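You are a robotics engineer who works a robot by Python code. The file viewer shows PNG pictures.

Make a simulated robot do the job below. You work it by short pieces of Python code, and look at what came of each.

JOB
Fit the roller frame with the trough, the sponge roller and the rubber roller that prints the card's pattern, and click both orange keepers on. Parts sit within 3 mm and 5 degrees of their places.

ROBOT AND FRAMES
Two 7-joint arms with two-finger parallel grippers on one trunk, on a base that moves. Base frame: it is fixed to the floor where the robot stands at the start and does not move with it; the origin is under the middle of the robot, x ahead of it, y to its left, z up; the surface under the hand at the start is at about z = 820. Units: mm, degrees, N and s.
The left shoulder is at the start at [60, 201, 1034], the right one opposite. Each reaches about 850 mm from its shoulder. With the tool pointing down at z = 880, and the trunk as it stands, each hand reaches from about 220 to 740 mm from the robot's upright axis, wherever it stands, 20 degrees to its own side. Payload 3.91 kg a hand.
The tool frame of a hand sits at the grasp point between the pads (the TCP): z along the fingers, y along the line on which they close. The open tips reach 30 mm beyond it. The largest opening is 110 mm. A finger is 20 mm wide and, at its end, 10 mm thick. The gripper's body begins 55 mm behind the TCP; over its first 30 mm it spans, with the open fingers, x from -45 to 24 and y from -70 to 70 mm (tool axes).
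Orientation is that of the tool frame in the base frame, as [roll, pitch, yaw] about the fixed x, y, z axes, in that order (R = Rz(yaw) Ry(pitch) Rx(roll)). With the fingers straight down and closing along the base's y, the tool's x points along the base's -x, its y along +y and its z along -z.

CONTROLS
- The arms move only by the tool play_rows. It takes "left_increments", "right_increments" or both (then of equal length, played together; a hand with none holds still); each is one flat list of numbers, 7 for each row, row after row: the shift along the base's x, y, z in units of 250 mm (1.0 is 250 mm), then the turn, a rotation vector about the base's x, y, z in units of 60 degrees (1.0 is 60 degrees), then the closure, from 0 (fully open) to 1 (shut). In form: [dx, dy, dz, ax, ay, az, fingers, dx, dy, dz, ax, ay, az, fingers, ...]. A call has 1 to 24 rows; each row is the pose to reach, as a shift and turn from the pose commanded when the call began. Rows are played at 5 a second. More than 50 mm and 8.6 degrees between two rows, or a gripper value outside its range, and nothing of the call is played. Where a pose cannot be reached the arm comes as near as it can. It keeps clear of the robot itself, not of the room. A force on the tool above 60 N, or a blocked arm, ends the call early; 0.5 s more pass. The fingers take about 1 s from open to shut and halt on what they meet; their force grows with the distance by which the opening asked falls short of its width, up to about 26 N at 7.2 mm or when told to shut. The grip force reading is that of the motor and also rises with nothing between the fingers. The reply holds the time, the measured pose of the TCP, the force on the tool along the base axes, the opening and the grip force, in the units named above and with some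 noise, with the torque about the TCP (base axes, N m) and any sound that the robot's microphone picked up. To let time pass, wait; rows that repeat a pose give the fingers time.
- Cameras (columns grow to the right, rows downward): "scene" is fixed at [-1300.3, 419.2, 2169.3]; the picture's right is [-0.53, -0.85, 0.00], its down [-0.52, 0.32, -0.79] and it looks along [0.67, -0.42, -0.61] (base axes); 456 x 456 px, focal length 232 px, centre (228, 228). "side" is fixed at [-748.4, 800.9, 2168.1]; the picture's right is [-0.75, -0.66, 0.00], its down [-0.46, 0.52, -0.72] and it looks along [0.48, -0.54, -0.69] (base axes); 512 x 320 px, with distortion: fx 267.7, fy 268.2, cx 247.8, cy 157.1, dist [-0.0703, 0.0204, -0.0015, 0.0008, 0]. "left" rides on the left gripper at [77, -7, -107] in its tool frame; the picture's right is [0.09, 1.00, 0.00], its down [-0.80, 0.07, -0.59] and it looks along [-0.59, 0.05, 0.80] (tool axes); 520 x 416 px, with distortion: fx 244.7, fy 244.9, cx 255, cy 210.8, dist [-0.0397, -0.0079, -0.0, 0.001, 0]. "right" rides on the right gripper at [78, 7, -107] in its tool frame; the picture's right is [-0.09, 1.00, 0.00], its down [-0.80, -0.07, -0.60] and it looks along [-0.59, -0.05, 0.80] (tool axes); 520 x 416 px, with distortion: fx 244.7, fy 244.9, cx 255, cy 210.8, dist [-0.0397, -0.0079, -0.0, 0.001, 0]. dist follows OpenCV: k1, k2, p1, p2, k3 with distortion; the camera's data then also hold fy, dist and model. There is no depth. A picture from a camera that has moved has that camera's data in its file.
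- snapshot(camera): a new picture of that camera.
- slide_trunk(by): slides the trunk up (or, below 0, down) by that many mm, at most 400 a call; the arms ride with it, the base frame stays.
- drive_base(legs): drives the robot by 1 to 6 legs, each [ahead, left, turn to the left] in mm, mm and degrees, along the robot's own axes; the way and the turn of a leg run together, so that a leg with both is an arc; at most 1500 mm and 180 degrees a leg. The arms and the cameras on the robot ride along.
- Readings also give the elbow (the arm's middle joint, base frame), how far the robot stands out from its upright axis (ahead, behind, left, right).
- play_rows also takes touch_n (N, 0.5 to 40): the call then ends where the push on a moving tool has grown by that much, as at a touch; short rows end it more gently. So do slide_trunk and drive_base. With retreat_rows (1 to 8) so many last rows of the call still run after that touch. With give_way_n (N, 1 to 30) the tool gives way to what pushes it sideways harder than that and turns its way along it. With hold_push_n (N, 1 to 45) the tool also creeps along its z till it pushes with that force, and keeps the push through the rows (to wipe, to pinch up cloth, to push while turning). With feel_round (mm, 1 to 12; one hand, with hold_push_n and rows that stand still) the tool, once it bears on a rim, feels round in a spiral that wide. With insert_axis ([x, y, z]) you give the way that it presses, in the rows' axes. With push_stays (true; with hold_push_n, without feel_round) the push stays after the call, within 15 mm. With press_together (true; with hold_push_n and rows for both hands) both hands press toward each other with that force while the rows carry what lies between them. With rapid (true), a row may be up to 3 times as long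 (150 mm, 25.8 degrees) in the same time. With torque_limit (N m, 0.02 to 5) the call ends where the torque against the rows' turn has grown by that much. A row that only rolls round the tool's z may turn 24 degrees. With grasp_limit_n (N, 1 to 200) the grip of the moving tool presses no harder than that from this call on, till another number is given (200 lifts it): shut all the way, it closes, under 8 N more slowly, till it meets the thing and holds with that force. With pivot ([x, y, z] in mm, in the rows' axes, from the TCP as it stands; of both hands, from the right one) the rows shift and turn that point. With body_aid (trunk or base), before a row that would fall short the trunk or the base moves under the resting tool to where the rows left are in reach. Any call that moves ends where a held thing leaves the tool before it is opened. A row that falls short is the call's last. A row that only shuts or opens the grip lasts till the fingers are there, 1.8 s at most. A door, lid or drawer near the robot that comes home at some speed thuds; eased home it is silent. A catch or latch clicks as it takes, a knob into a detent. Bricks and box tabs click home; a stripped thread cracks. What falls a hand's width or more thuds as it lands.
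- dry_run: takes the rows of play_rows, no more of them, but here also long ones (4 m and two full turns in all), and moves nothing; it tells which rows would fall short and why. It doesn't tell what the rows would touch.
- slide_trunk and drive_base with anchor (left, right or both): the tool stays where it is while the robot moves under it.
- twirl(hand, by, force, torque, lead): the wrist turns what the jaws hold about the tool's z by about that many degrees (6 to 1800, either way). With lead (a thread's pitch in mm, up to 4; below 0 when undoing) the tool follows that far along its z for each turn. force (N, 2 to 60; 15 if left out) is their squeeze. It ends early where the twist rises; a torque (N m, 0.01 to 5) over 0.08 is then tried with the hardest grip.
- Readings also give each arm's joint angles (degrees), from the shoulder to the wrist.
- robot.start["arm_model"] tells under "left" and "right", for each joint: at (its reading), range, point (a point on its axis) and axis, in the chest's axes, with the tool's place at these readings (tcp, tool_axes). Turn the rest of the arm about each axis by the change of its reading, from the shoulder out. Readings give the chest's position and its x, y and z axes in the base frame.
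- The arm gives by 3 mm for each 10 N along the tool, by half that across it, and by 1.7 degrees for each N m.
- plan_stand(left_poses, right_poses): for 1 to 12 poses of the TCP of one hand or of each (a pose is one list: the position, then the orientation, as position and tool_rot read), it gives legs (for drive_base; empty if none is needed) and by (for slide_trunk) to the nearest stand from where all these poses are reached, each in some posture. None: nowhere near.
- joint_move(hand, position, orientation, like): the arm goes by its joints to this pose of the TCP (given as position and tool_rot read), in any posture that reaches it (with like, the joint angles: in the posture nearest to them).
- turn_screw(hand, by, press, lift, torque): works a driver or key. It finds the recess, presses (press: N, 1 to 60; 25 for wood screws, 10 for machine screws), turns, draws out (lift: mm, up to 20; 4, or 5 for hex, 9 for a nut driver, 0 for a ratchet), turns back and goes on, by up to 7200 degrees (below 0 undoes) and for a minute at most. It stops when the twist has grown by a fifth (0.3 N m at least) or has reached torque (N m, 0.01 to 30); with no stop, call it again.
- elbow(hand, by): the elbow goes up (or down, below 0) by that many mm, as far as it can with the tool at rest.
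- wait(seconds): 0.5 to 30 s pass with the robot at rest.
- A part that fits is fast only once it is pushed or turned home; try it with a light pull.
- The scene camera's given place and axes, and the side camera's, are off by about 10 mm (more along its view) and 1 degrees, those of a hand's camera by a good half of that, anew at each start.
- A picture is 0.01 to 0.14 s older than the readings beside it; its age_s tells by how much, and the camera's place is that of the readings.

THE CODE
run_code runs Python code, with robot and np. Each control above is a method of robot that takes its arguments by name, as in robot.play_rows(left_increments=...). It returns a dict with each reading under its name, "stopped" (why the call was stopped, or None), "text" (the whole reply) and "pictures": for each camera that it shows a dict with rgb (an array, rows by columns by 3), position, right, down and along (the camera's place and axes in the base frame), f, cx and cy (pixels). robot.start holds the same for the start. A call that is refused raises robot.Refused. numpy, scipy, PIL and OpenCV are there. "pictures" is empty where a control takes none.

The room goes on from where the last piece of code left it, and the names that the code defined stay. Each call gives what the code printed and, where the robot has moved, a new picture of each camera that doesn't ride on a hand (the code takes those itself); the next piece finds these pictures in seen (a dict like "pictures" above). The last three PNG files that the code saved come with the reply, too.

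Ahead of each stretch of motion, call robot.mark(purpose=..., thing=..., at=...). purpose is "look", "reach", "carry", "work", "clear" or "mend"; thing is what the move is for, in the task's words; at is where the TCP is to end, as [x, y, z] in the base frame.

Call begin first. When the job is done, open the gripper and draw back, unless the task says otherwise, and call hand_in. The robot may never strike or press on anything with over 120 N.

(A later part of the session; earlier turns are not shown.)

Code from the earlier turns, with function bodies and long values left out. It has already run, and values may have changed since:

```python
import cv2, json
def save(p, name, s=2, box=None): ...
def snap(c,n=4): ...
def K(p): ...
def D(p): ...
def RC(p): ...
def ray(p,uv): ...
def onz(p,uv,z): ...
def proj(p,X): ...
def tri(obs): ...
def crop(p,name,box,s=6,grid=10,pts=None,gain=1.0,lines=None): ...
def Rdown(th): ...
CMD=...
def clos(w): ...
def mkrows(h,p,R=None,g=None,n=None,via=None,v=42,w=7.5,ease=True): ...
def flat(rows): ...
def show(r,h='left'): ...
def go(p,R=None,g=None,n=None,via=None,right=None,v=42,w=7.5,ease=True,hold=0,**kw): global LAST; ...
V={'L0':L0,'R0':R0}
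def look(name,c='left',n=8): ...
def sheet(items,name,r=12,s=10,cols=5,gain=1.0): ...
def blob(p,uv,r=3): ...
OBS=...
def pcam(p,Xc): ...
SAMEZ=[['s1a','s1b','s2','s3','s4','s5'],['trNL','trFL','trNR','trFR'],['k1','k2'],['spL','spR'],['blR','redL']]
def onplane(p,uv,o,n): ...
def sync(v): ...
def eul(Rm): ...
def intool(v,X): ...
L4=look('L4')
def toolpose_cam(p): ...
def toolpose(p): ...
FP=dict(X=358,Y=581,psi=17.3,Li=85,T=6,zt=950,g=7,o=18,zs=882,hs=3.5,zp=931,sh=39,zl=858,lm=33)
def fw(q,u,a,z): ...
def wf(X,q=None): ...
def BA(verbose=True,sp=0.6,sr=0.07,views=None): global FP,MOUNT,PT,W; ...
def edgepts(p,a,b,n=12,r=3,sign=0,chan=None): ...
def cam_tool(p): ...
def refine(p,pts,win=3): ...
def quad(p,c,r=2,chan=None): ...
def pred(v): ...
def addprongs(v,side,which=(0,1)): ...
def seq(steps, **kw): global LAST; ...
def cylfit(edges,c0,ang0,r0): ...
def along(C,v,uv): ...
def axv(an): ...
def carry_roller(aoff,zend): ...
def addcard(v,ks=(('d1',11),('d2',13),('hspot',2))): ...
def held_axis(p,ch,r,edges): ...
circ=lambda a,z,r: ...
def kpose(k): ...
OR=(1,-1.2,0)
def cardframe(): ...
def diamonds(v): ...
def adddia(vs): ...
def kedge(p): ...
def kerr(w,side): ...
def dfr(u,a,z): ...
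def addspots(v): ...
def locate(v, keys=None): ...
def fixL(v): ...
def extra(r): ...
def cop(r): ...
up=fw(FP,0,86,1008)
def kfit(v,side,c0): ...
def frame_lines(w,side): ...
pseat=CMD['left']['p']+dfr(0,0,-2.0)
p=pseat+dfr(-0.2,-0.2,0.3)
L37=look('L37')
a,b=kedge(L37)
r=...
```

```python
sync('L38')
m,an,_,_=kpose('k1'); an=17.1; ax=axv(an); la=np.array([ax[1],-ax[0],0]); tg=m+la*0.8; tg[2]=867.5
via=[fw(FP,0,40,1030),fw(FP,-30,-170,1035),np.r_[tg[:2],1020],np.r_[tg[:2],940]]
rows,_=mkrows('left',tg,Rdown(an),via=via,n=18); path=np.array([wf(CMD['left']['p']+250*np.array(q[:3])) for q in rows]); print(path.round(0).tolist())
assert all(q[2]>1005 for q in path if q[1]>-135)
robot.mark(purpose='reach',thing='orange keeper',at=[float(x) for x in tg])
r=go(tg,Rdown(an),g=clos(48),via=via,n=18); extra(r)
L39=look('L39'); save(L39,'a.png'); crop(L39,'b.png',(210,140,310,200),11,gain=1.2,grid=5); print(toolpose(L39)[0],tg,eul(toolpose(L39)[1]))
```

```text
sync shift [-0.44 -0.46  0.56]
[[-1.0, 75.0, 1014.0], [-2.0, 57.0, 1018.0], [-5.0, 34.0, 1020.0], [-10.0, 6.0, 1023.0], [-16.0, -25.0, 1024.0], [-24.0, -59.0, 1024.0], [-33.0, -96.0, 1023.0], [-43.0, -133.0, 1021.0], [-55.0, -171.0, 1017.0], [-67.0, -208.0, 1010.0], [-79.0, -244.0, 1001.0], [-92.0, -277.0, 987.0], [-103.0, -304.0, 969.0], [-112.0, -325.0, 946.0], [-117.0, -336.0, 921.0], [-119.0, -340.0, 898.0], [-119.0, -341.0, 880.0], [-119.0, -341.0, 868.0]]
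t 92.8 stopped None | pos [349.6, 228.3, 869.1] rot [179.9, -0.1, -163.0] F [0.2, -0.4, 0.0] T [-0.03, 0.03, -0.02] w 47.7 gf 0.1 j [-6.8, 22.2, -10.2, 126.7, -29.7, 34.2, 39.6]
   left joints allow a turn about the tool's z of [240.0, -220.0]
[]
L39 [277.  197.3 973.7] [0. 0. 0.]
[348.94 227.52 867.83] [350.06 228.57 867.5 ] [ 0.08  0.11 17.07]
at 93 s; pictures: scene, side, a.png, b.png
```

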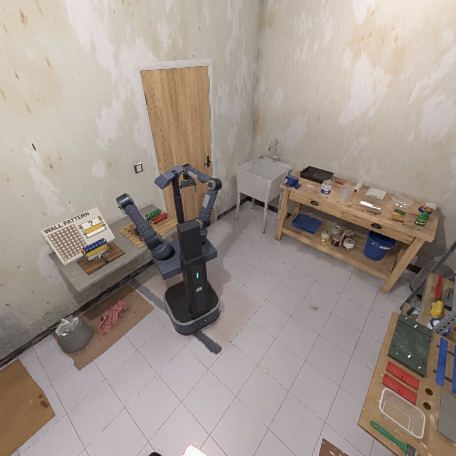

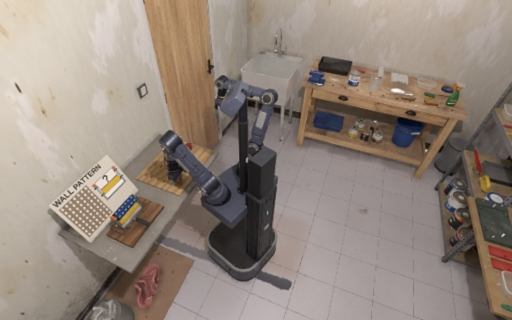

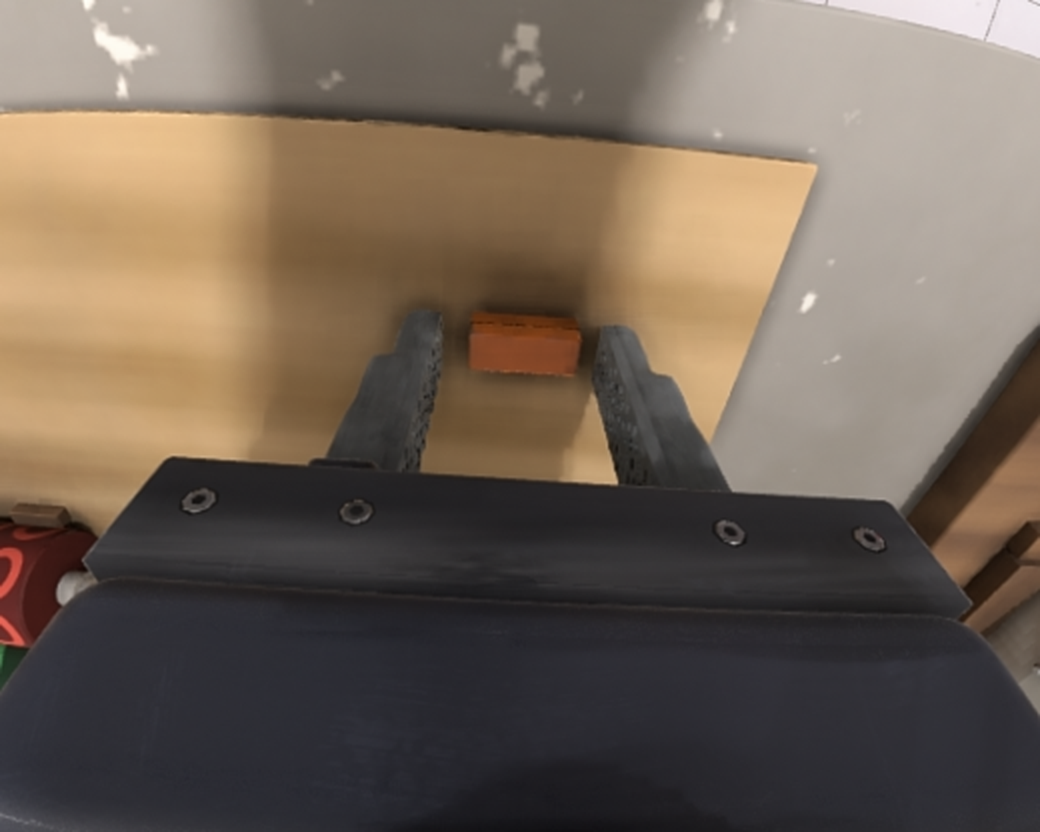

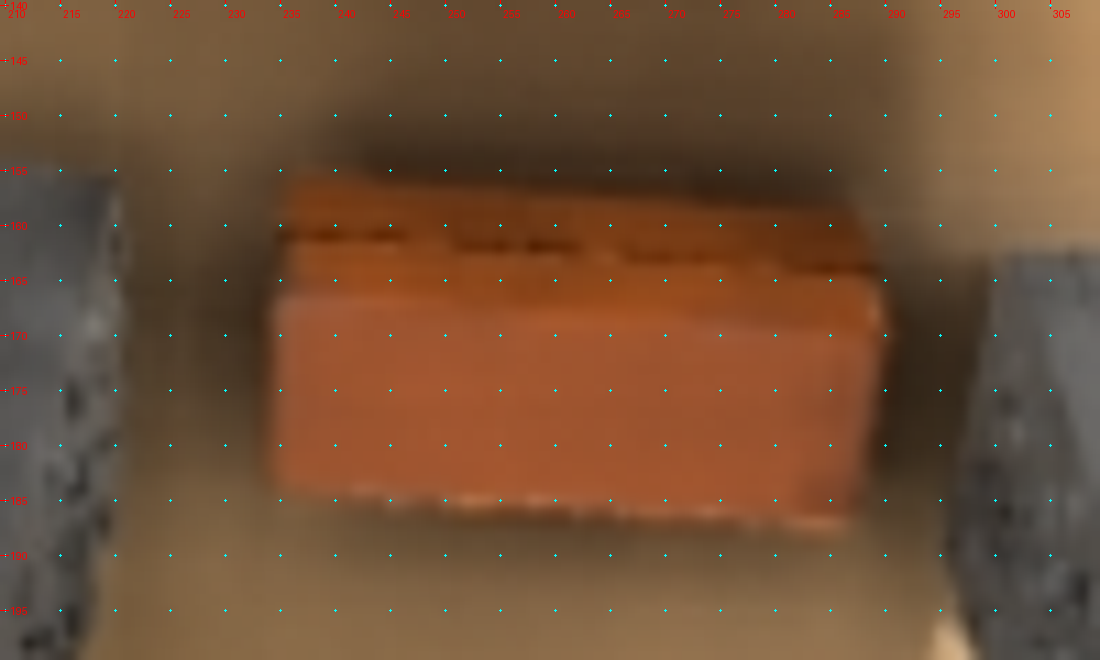

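```python
for k,uv in zip('abcd',[(290.2,169.8),(287,188),(234,184.2),(234.2,166.3)]): OBS['k1'+k]['L39']=uv
OBS['s2']['L39']=blob(L39,(404,150.5),7); OBS['s5']['L39']=(165,39.7); OBS['s1b']['L39']=blob(L39,(61,43),6); OBS['s4']['L39']=blob(L39,(418.5,178.5),2); OBS['matNL']['L39']=(408.7,82)
sheet([(k,L39,OBS[k]['L39']) for k in ['s2','s5','s1b','s4','matNL']],'a.png')
w=locate('L39'); print([(k,(proj(w,PT[k])[0]-OBS[k]['L39']).round(1).tolist()) for k in OBS if 'L39' in OBS[k]])
print(intool('L39',kpose('k1')[0]))
```

```text
L39 9 pts rms 0.52 frame [-120.69 -342.31  867.52] [ 0.04  0.11 17.12]
[('s1b', [-0.2, 0.5]), ('s2', [0.1, 0.2]), ('s4', [0.2, 0.2]), ('s5', [-1.0, -0.1]), ('matNL', [-0.3, 1.0]), ('k1a', [-0.3, -0.5]), ('k1b', [0.7, -0.5]), ('k1c', [0.3, 0.1]), ('k1d', [0.3, -0.9])]
[-0.7   1.52 26.65]
at 93 s; pictures: a.png
```

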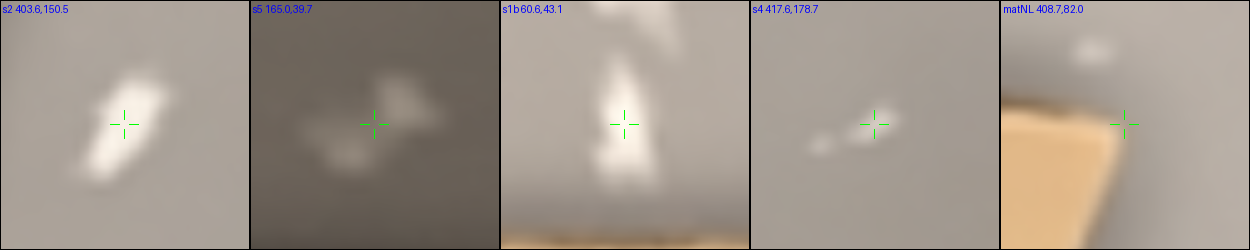

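```python
sync('L39'); p=CMD['left']['p']+la*1.5+ax*1.5+[0,0,-0.9]
r=seq([dict(p=p,n=2,ease=False),dict(p=p,g=1.0,n=1,ease=False)]); extra(r)
L40=look('L40'); crop(L40,'b.png',(210,140,310,200),11,gain=1.3,grid=5)
# relative pose from the previous view, by features on the table
def track(v0,v1,uvs,z,tag):
    g0=V[v0]['rgb'].mean(2).astype(np.uint8); g1=V[v1]['rgb'].mean(2).astype(np.uint8)
    X=[onz(W[v0],uv,zz) for uv,zz in zip(uvs,z)]; a=np.array(uvs,np.float32)[:,None]; b=proj(pred(v1),X).astype(np.float32)[:,None]
    b,ok,err=cv2.calcOpticalFlowPyrLK(g0,g1,a,b.copy(),winSize=(15,15),maxLevel=1,flags=cv2.OPTFLOW_USE_INITIAL_FLOW)
    for i,x in enumerate(X):
        if ok[i]: k='%s%d'%(tag,i); PT[k]=x; OBS.setdefault(k,{v0:tuple(uvs[i])})[v1]=tuple(b[i,0].astype(float))
track('L39','L40',[(403.6,150.5),(165,39.7),(60.6,43.1),(417.6,178.7),(263,19),(264,38),(356,7),(59,25),(408,82.5)],[818]*8+[826],'m')
locate('L40'); zk=W['L40']['pt'][2]-841.05; print('top in tool z',zk)
ct=cam_tool(L40); E=edgepts(L40,(236,183),(280,186),10,3,chan=OR); print(E[[0,-1]],np.array([onz(ct,e,zk)[0] for e in E]))
E=edgepts(L40,(236,154),(282,157.5),10,3,chan=OR); print(E[[0,-1]],np.array([onz(ct,e,zk+15.4)[0] for e in E]))
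```

```text
sync shift [-0.93 -1.9   0.02]
t 94.6 stopped None | pos [351.1, 229.9, 867.3] rot [179.9, -0.2, -163.0] F [-0.4, 0.7, 1.9] T [-0.03, -0.03, -0.01] w 32.9 gf 25.9 j [-6.5, 22.5, -10.3, 126.2, -29.8, 34.2, 39.2]
   left joints allow a turn about the tool's z of [240.0, -220.0]
[]
L40 [279.8 199.5 973.3] [0. 0. 0.]
L40 9 pts rms 5.02 frame [-118.05 -340.9   867.04] [ 0.18  0.1  17.1 ]
top in tool z 25.98796144046878
[[236.12 181.26]
 [280.11 184.44]] [-4.77 -4.96 -5.08 -4.74 -4.88 -4.99 -4.69 -4.95 -4.91 -4.76]
[[236.11 152.57]
 [282.11 156.07]] [7.59 7.6  7.58 7.54 7.83 8.01 7.73 7.69 7.67 7.64]
at 95 s; pictures: scene, side, b.png
```

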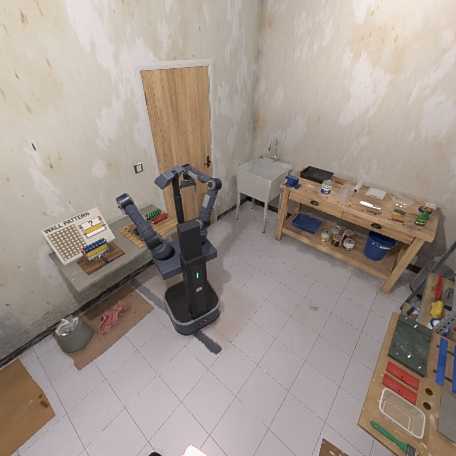

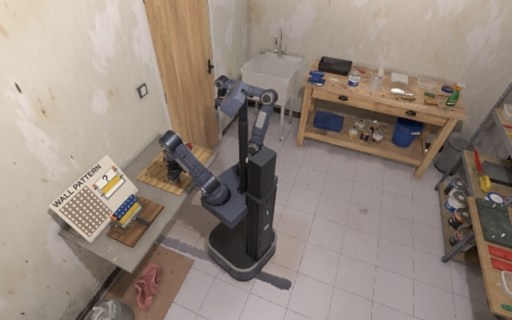

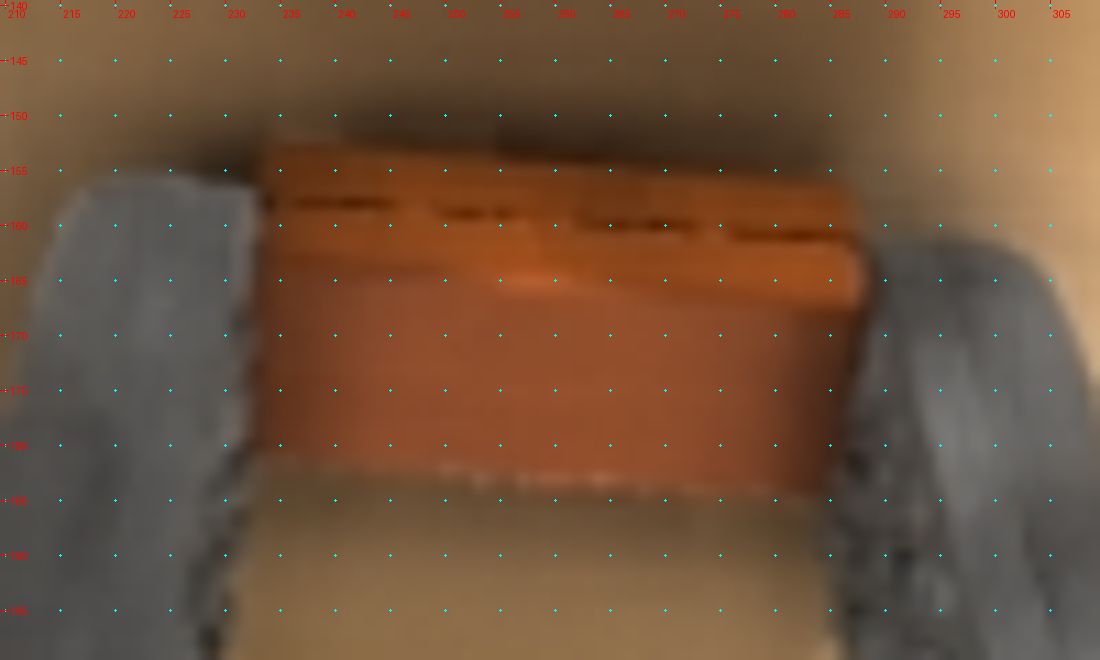

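```python
def prune(v,th=1.0):
    for it in range(4):
        e={k:np.abs(proj(W[v],PT[k])[0]-OBS[k][v]).max() for k in OBS if v in OBS[k] and k in PT}; k=max(e,key=e.get)
        if e[k]<th: break
        print('drop',k,round(e[k],1)); del OBS[k][v]; locate(v)
prune('L40'); zk=W['L40']['pt'][2]-841.05
def kx(p,zk):
    ct=cam_tool(p); a=np.median([onz(ct,e,zk)[0] for e in edgepts(p,(236,181.3),(280,184.5),12,2,chan=OR)]); b=np.median([onz(ct,e,zk+15.4)[0] for e in edgepts(p,(236,152.6),(282,156.1),12,2,chan=OR)]); return a,b,(a+b)/2+0.05
print(zk,kx(L40,zk)); kb=np.array([kx(L40,zk)[2],0,zk+15.9])
e_=fw(FP,0.2,-87.05+0.6-kb[0],1015); p0=CMD['left']['p']; via=[p0+[0,0,110],np.r_[p0[:2],1030],fw(FP,-25,-160,1035)]
rows,_=mkrows('left',e_,Rdown(-72.3),via=via); path=np.array([wf(p0+250*np.array(q[:3])) for q in rows]); print(path.round(0).tolist())
assert all(q[2]>1005 for q in path if q[1]>-150)
robot.mark(purpose='carry',thing='orange keeper',at=[float(x) for x in e_+[0,0,-35]])
r=go(e_,Rdown(-72.3),via=via); extra(r)
L41=look('L41'); save(L41,'a.png'); crop(L41,'b.png',(210,115,310,200),11,gain=1.1,grid=5); print(kx(L41,zk))
```

```text
drop m3 20.9
L40 8 pts rms 0.12 frame [-118.04 -340.86  866.77] [ 0.11  0.13 17.1 ]
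25.724917649199256 (np.float64(-4.750214554368782), np.float64(7.756676174108549), np.float64(1.5532308098698835))
[[-119.0, -341.0, 876.0], [-119.0, -341.0, 890.0], [-119.0, -340.0, 909.0], [-118.0, -338.0, 931.0], [-114.0, -332.0, 955.0], [-108.0, -319.0, 978.0], [-98.0, -299.0, 997.0], [-85.0, -274.0, 1009.0], [-72.0, -248.0, 1017.0], [-59.0, -221.0, 1022.0], [-47.0, -195.0, 1024.0], [-35.0, -170.0, 1024.0], [-24.0, -147.0, 1024.0], [-15.0, -127.0, 1022.0], [-8.0, -110.0, 1020.0], [-3.0, -97.0, 1017.0], [0.0, -88.0, 1015.0]]
t 98.6 stopped None | pos [388.1, 508.5, 1016.0] rot [-180.0, -0.2, 107.4] F [-0.5, -0.6, 0.1] T [0.01, -0.01, 0.0] w 32.9 gf 25.6 j [23.8, 15.2, -13.3, 83.5, -13.6, 70.0, -105.5]
   left joints allow a turn about the tool's z of [70.0, -330.0]
[]
L41 [ 357.4  579.2 1120.7] [0. 0. 0.]
(np.float64(-4.80313360073545), np.float64(8.032774259214797), np.float64(1.6648203292396737))
at 99 s; pictures: scene, side, a.png, b.png
```

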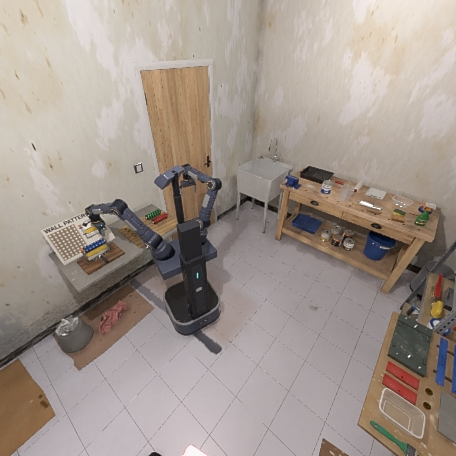

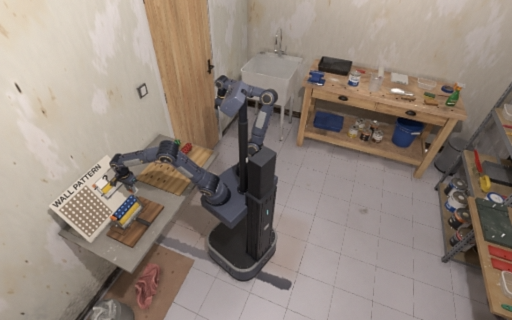

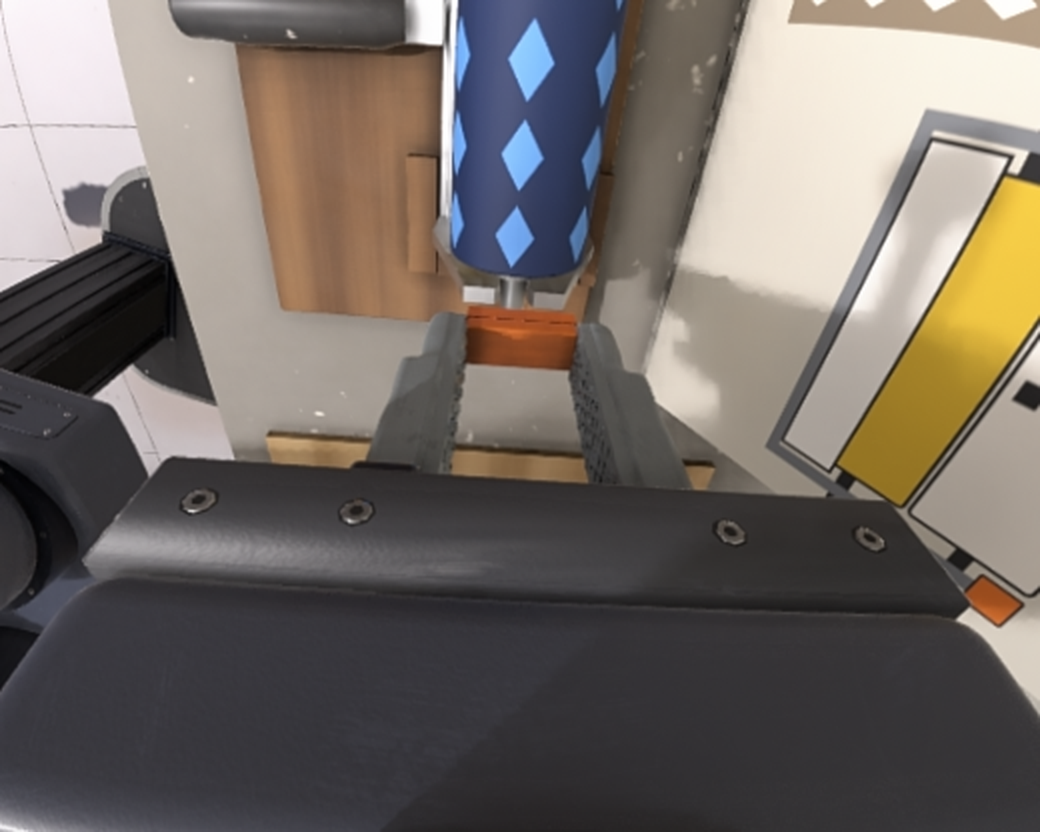

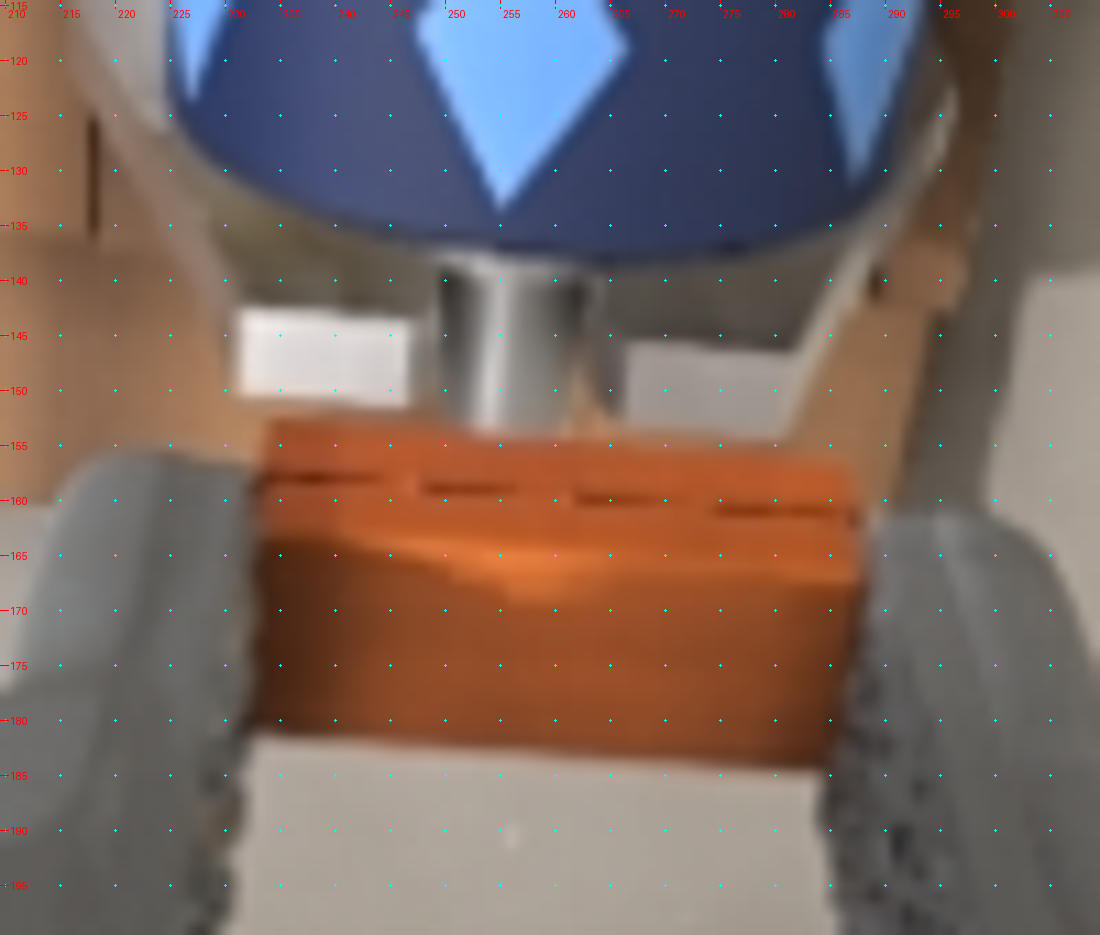

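```python
v='L41'
for k,rr in [('s7',2),('s2',3),('s4',2)]: OBS[k][v]=blob(L41,proj(pred(v),PT[k])[0],rr)
OBS['cardpat'][v]=tuple(refine(L41,proj(pred(v),PT['cardpat']),4)[0])
OBS['u1']={'L4':blob(L4,(173.5,52.5),3),v:blob(L41,(95,39.5),3)}
OBS['u2']={'L4':blob(L4,(398.3,88.7),3),v:blob(L41,(340,78),3)}
OBS['dg1']={'L4':tuple(refine(L4,[(438.5,223)],4)[0]),v:tuple(refine(L41,[(382.5,221.5)],4)[0])}
OBS['dg2']={a:tuple(refine(V[a],[uv],4)[0]) for a,uv in [(v,(463,54)),('L5',(415,170)),('L17',(413,165)),('L16',(455,208)),('L20',(383,229))]}
SAMEZ[0]+=['u1','u2']
sheet([(k+a,V[a],uv) for k in OBS if v in OBS[k] for a,uv in OBS[k].items() if a==v or k in('u1','u2','dg1','dg2')],'a.png',r=8,cols=6)
# keep the bundle small: only views that carry information
VA=dict(V); WA=dict(W); drop=['L%d'%i for i in list(range(22,39))+[14,40]]
for d in drop: V.pop(d,None)
OBS={k:{a:uv for a,uv in o.items() if a in V} for k,o in OBS.items()}; OBS={k:o for k,o in OBS.items() if len(o)>=2}
BA(False,views=['L39','L41'])
c1=quad(L41,[(231.2,142.3),(247,143.5),(246.5,151.6),(231,150.5)],1.5); c2=np.array([(266.5,145.3),(282.3,146.6)])
PR=np.array([wf(onz(W[v],uv,FP['zt'])) for uv in np.r_[c1,c2]]); print(PR); print(kerr(W[v],-1))
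```

```text
cost 154.6 mountL [-5.05 -1.93 -1.04 -0.01  0.07 -0.17] sd [0.39 0.22 0.95 0.06 0.06 0.05] fing [-0.36  0.53 -0.15] ferr 0.53
frame X=360.78(0.26) Y=589.69(0.34) psi=17.61(0.07) Li=83.96(0.15) T=6.21(0.03) zt=945.91(0.97) g=7.46(0.03) o=19.22(0.06) zs=876.23(1.02) hs=3.42(0.06) zp=926.58(1.05) sh=38.96(0.50) zl=850.58(1.17) lm=34.83(0.27)
frame outl [('L4', 'sh,-Li,zs', [0.7, 1.6]), ('L0', '-sh,Li,zs', [0.1, 1.7])] lips [ 0.04  0.27 -0.17  0.14  0.57  0.54 -0.12 -0.69]
L39 [ 0.1  -0.52 -0.37 -0.03 -0.01  0.03] tool [349.04 227.   867.46] [ 0.05  0.11 17.1 ] frame [-120.89 -342.15  867.46] []
L41 [ 0.53 -0.87  0.29 -0.06 -0.    0.22] tool [ 388.16  507.46 1015.04] [  0.02   0.12 -72.37] frame [   1.22  -86.66 1015.04] []
[[-19.54 -82.84 945.91]
 [ -7.94 -83.27 945.91]
 [ -7.9  -89.46 945.91]
 [-19.5  -89.04 945.91]
 [  6.91 -83.14 945.91]
 [ 18.93 -83.14 945.91]]
[ 1.24  2.04 27.51]
at 99 s; pictures: a.png
```

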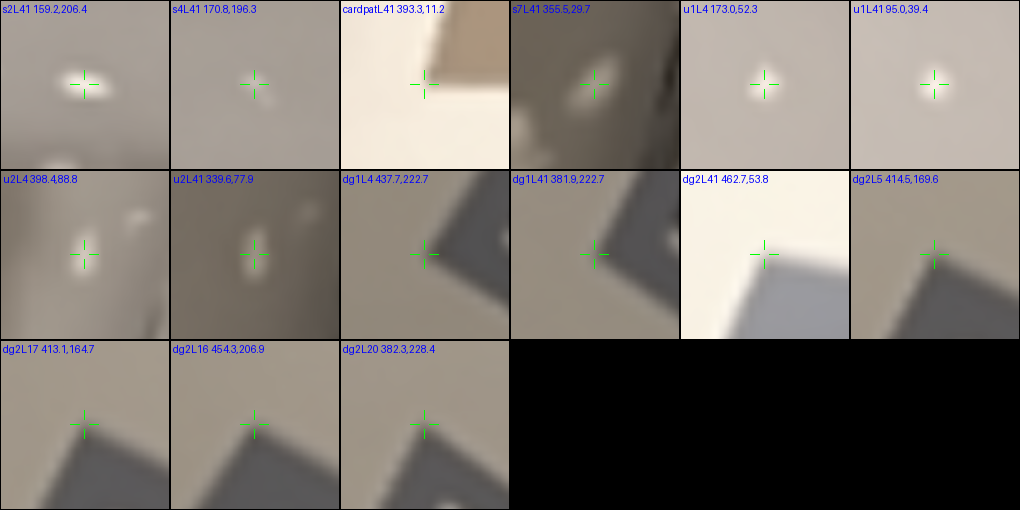

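```python
OFF=np.array([-0.4,0.85,0]); e=kerr(W['L41'],-1)-OFF; sync('L41')
r=go(CMD['left']['p']-dfr(e[0],e[1],e[2]-3.2),n=3); extra(r)
RK=[('s7',2),('s2',3),('u1',3),('u2',3)]; RCN=['dg1','dg2','cardpat']
# reference points on the rays of the last view, so that later views are measured relative to it
for k in [a for a,b in RK]+RCN:
    d=ray(W['L41'],OBS[k]['L41']); o=W['L41']['position']; PT['r_'+k]=o+d*((PT[k]-o)@d); OBS['r_'+k]={}
for i,uv in enumerate([(265.5,30),(261,78),(256.5,118.5)]):
    uv=blob(L41,uv,22 if i==0 else 19 if i==1 else 17); PT['r_b%d'%i]=onz(W['L41'],uv,956.3); OBS['r_b%d'%i]={}
uv=refine(L41,[(140.5,154.5)],4)[0]; PT['r_jNR']=onz(W['L41'],uv,838.3); OBS['r_jNR']={}; RCN.append('jNR')
def fixR(v):
    for k,rr in RK:
        uv=proj(pred(v),PT['r_'+k])[0]
        if uv[1]<224: OBS['r_'+k][v]=blob(V[v],uv,rr)
    for k in RCN:
        uv=proj(pred(v),PT['r_'+k])
        if 5<uv[0,1]<240: OBS['r_'+k][v]=tuple(refine(V[v],uv,4)[0])
    locate(v); prune(v); print('keeper error',kerr(W[v],-1)-OFF)
L42=look('L42'); fixR('L42'); save(L42,'a.png')
```

```text
sync shift [0.51 1.85 0.04]
t 99.5 stopped None | pos [387.4, 505.7, 991.9] rot [-180.0, -0.2, 107.4] F [0.0, 0.9, -0.3] T [-0.02, 0.0, 0.0] w 32.9 gf 25.9 j [24.4, 16.4, -13.4, 86.3, -13.5, 65.9, -105.3]
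   left joints allow a turn about the tool's z of [70.0, -330.0]
[]
L42 [ 357.   577.2 1096.4] [0. 0. 0.]
L42 8 pts rms 0.14 frame [ -0.2 -88.3 990.8] [  0.04   0.21 -72.73]
keeper error [ 0.23 -0.38  3.27]
at 100 s; pictures: scene, side, a.png
```

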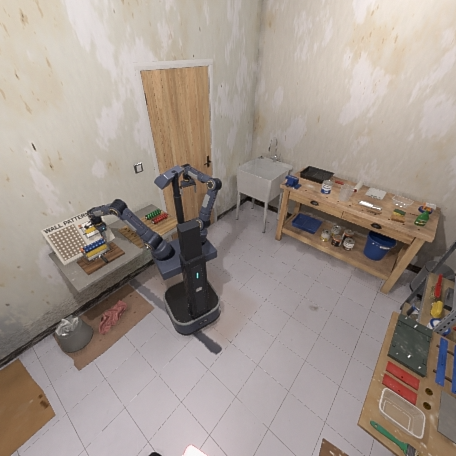

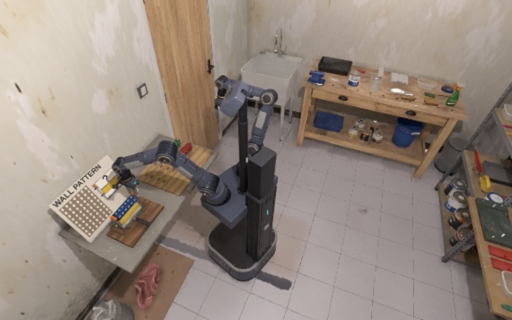

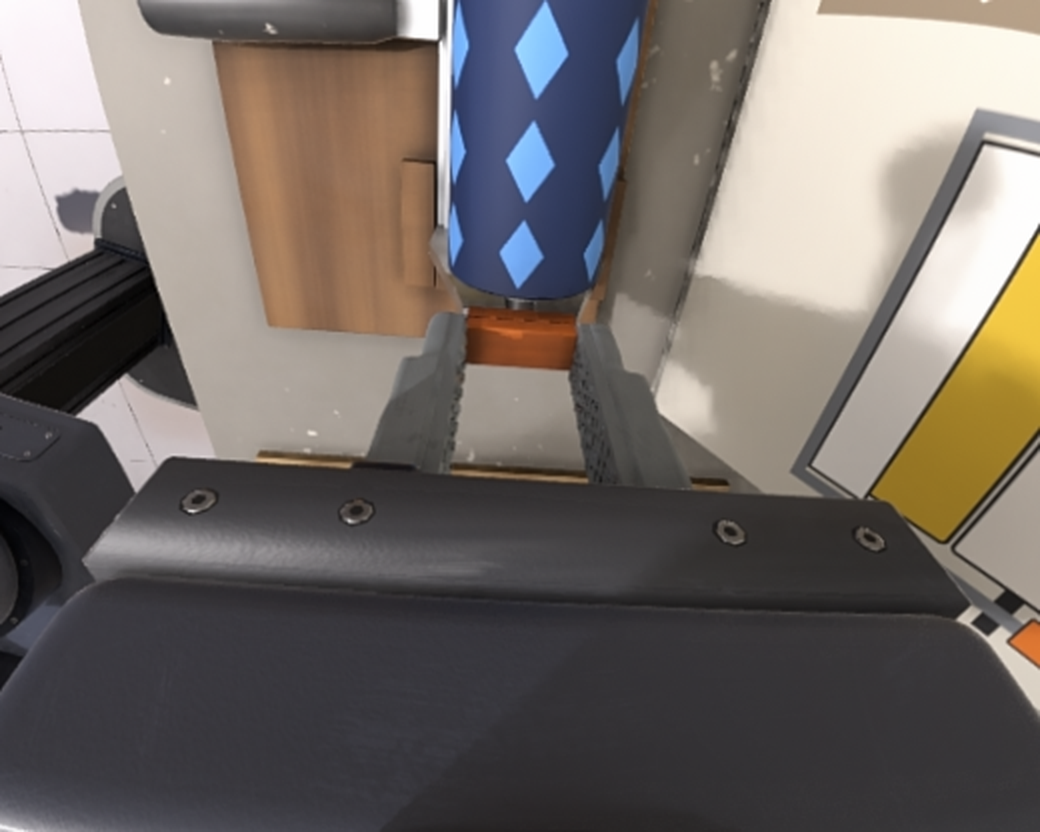

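```python
sync('L42'); p0=CMD['left']['p'].copy()
robot.mark(purpose='work',thing='orange keeper',at=[float(x) for x in p0+dfr(-0.2,0.3,-11.3)])
r=seq([dict(p=p0+dfr(-0.2,0.3,-1.8),n=1,ease=False),dict(p=p0+dfr(-0.2,0.3,-10),n=4,ease=False)],touch_n=4); extra(r)
L43=look('L43'); fixR('L43')
if not r['stopped'] and kerr(W['L43'],-1)[2]<-4:
    pseat=CMD['left']['p']+[0,0,-1.5]
    r=seq([dict(p=pseat+[0,0,-8],n=5,ease=False),dict(p=pseat+[0,0,-8],n=2,ease=False)]); extra(r); print(cop(r))
    L44=look('L44'); fixR('L44'); crop(L44,'a.png',(200,115,315,200),9,gain=1.3,grid=5); print(kx(L44,zk))
```

```text
sync shift [ 0.33 -0.36  0.07]
t 101.5 stopped None | pos [386.7, 506.7, 981.8] rot [179.9, -0.2, 107.4] F [0.1, -1.8, -0.4] T [-0.06, -0.02, -0.02] w 32.9 gf 26.2 j [25.0, 17.1, -13.5, 87.2, -13.3, 64.1, -105.6]
   left joints allow a turn about the tool's z of [70.0, -330.0]
[]
L43 [ 356.7  577.3 1087. ] [0. 0. 0.]
L43 7 pts rms 0.13 frame [ -0.5  -87.78 980.06] [  0.07   0.23 -72.72]
keeper error [-0.04  0.15 -7.46]
t 103.0 stopped None | pos [386.8, 505.5, 980.0] rot [179.9, -0.2, 107.4] F [-0.8, -1.2, 17.1] T [-0.13, 0.17, -0.04] w 32.9 gf 25.8 j [25.2, 17.5, -13.5, 87.1, -13.2, 63.9, -105.6]
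   left_mean force [-1.21, -2.55, 16.97]
   right_mean force [0.06, 0.28, -0.17]
   left joints allow a turn about the tool's z of [70.0, -330.0]
   heard snap
['heard: snap']
[-11.87  -4.27   0.  ]
L44 [ 358.4  575.7 1085.6] [0. 0. 0.]
L44 7 pts rms 0.12 frame [ -0.12 -88.09 978.74] [  0.1    0.21 -72.73]
keeper error [ 0.36 -0.17 -8.78]
(np.float64(-4.845708909794233), np.float64(6.5282930512645905), np.float64(0.8912920707351788))
at 103 s; pictures: scene, side, a.png
```

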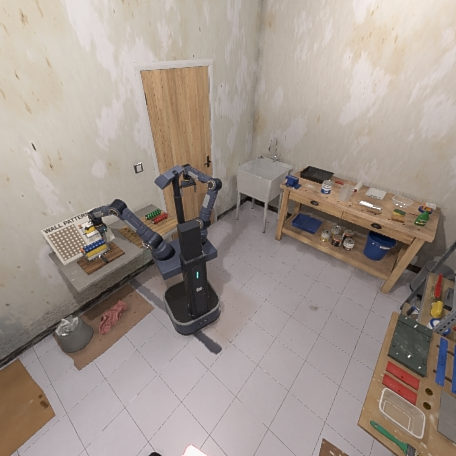

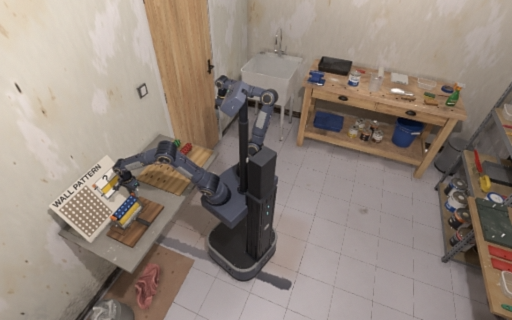

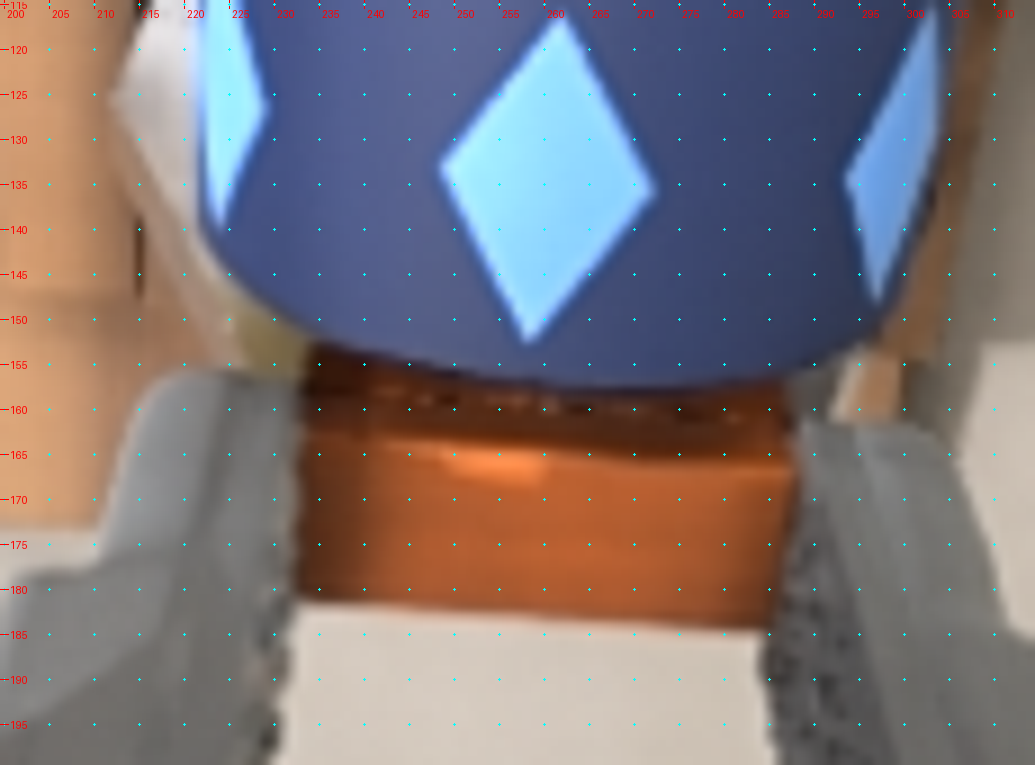

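```python
pseat=pseat+dfr(-0.1,-0.2,0)
r=go(pseat+[0,0,1.5],n=4,hold=3); extra(r)
L45=look('L45'); fixR('L45')
```

```text
t 104.5 stopped None | pos [386.7, 506.1, 980.8] rot [179.9, -0.2, 107.4] F [0.1, -0.3, 0.2] T [-0.01, -0.02, 0.02] w 32.9 gf 26.2 j [25.0, 17.0, -13.5, 87.3, -13.4, 64.1, -105.5]
   left_mean force [0.28, -0.54, 0.35]
   right_mean force [0.27, -0.11, -0.03]
   left joints allow a turn about the tool's z of [70.0, -330.0]
   heard pop
['heard: pop']
L45 [ 357.4  576.4 1087. ] [0. 0. 0.]
L45 7 pts rms 0.12 frame [ -0.45 -87.72 980.05] [  0.07   0.22 -72.73]
keeper error [ 0.02  0.21 -7.47]
at 105 s; pictures: scene, side
```

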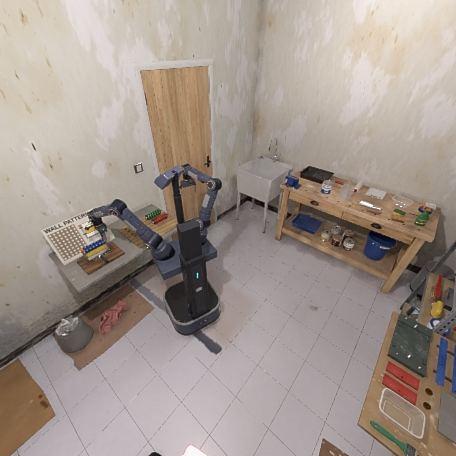

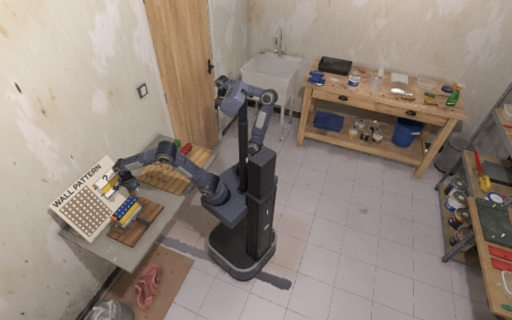

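```python
p0=CMD['left']['p'].copy()
robot.mark(purpose='mend',thing='orange keeper',at=[float(x) for x in p0])
r=seq([dict(p=p0+dfr(0,0,11),n=3,ease=False),dict(p=p0+dfr(0,0,9),n=1,ease=False),dict(p=p0,n=3,ease=False)],touch_n=4); extra(r)
L46=look('L46'); fixR('L46')
if not r['stopped'] and kerr(W['L46'],-1)[2]<-4:
    robot.mark(purpose='work',thing='orange keeper',at=[float(x) for x in pseat])
    r=seq([dict(p=pseat+[0,0,-12],n=6,ease=False),dict(p=pseat+[0,0,-12],n=3,ease=False)]); extra(r); print(cop(r))
    L47=look('L47'); fixR('L47'); print(kx(L47,zk))
```

```text
t 106.3 stopped None | pos [386.4, 506.1, 980.4] rot [179.9, -0.1, 107.4] F [1.4, -1.1, 1.5] T [0.02, -0.07, -0.03] w 32.9 gf 26.3 j [25.2, 17.0, -13.4, 87.4, -13.3, 64.0, -105.6]
   left joints allow a turn about the tool's z of [70.0, -330.0]
[]
L46 [ 357.   576.4 1086.6] [0. 0. 0.]
L46 7 pts rms 0.12 frame [ -0.67 -87.68 979.77] [  0.1    0.14 -72.75]
keeper error [-0.19  0.19 -7.76]
t 108.2 stopped None | pos [387.0, 506.2, 980.4] rot [179.7, -0.1, 107.3] F [-2.0, -2.1, 28.5] T [-0.05, 0.13, -0.01] w 33.3 gf 25.7 j [25.4, 17.5, -13.3, 87.1, -13.1, 63.6, -105.9]
   left_mean force [-0.89, -3.08, 26.86]
   right_mean force [0.36, 0.1, -0.1]
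   left joints allow a turn about the tool's z of [70.0, -330.0]
   heard snap
['heard: snap']
[-5.18 -0.31  0.  ]
L47 [ 356.7  577.1 1086.2] [0. 0. 0.]
L47 7 pts rms 0.14 frame [ -0.3  -87.82 978.66] [  0.35   0.1  -72.8 ]
keeper error [ 0.36  0.02 -8.87]
(np.float64(-4.957088867493127), np.float64(6.592411822831728), np.float64(0.8676614776693008))
at 108 s; pictures: scene, side
```

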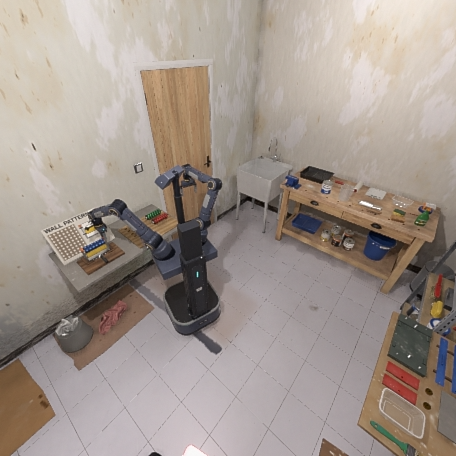

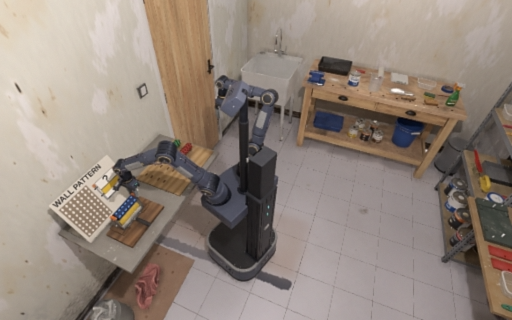

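```python
r=seq([dict(p=pseat+[0,0,-0.5],n=5),dict(p=pseat+[0,0,1.0],n=2,ease=False),dict(p=pseat+[0,0,1.0],n=2,ease=False)]); extra(r)
L48=look('L48'); fixR('L48')
```

```text
t 110.1 stopped None | pos [386.3, 506.3, 981.6] rot [179.9, 0.3, 107.3] F [2.5, -1.6, -0.3] T [-0.04, -0.07, -0.04] w 33.3 gf 26.0 j [25.5, 17.1, -13.3, 87.0, -12.9, 64.3, -106.1]
   left_mean force [2.01, -1.85, -0.48]
   right_mean force [-0.01, 0.07, -0.03]
   left joints allow a turn about the tool's z of [70.0, -330.0]
   heard pop
['heard: pop']
L48 [ 357.   577.9 1087.2] [0. 0. 0.]
L48 7 pts rms 0.14 frame [ -0.62 -87.19 980.08] [  0.08  -0.22 -72.84]
keeper error [-0.15  0.42 -7.46]
at 110 s; pictures: scene, side
```

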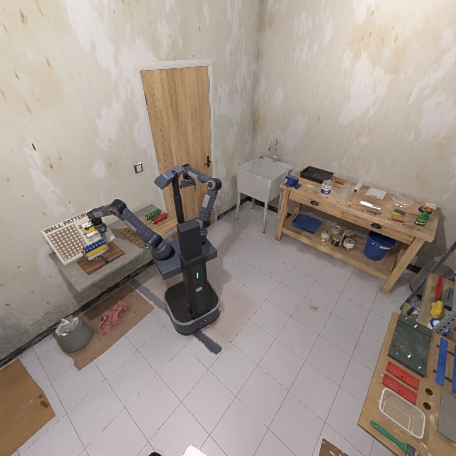

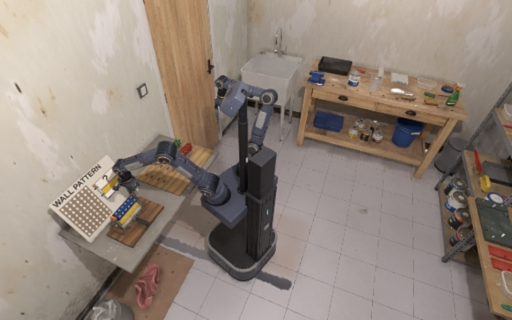

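```python
p0=CMD['left']['p']+dfr(0.1,-0.5,0)
robot.mark(purpose='mend',thing='orange keeper',at=[float(x) for x in p0])
r=seq([dict(p=p0+dfr(0,0,14),n=3,ease=False)]); extra(r)
L49=look('L49'); fixR('L49'); crop(L49,'a.png',(200,115,315,200),9,gain=1.4,grid=5,lines=frame_lines(W['L49'],-1)); print(kx(L49,zk))
crop(L42,'b.png',(200,115,315,200),9,gain=1.4,grid=5,lines=frame_lines(W['L42'],-1))
```

```text
t 111.1 stopped None | pos [387.0, 505.3, 995.5] rot [179.9, 0.2, 107.3] F [0.5, 0.2, -0.1] T [0.02, -0.01, -0.04] w 33.3 gf 25.7 j [24.8, 16.2, -13.1, 85.9, -13.3, 66.6, -105.7]
   left joints allow a turn about the tool's z of [70.0, -330.0]
[]
L49 [ 357.5  577.5 1099.8] [0. 0. 0.]
L49 8 pts rms 0.12 frame [ -0.74 -87.48 993.59] [  0.03  -0.08 -72.78]
keeper error [-0.3   0.23  6.06]
(np.float64(-4.971684541487392), np.float64(7.548817540279835), np.float64(1.3385664993962216))
at 111 s; pictures: scene, side, a.png, b.png
```

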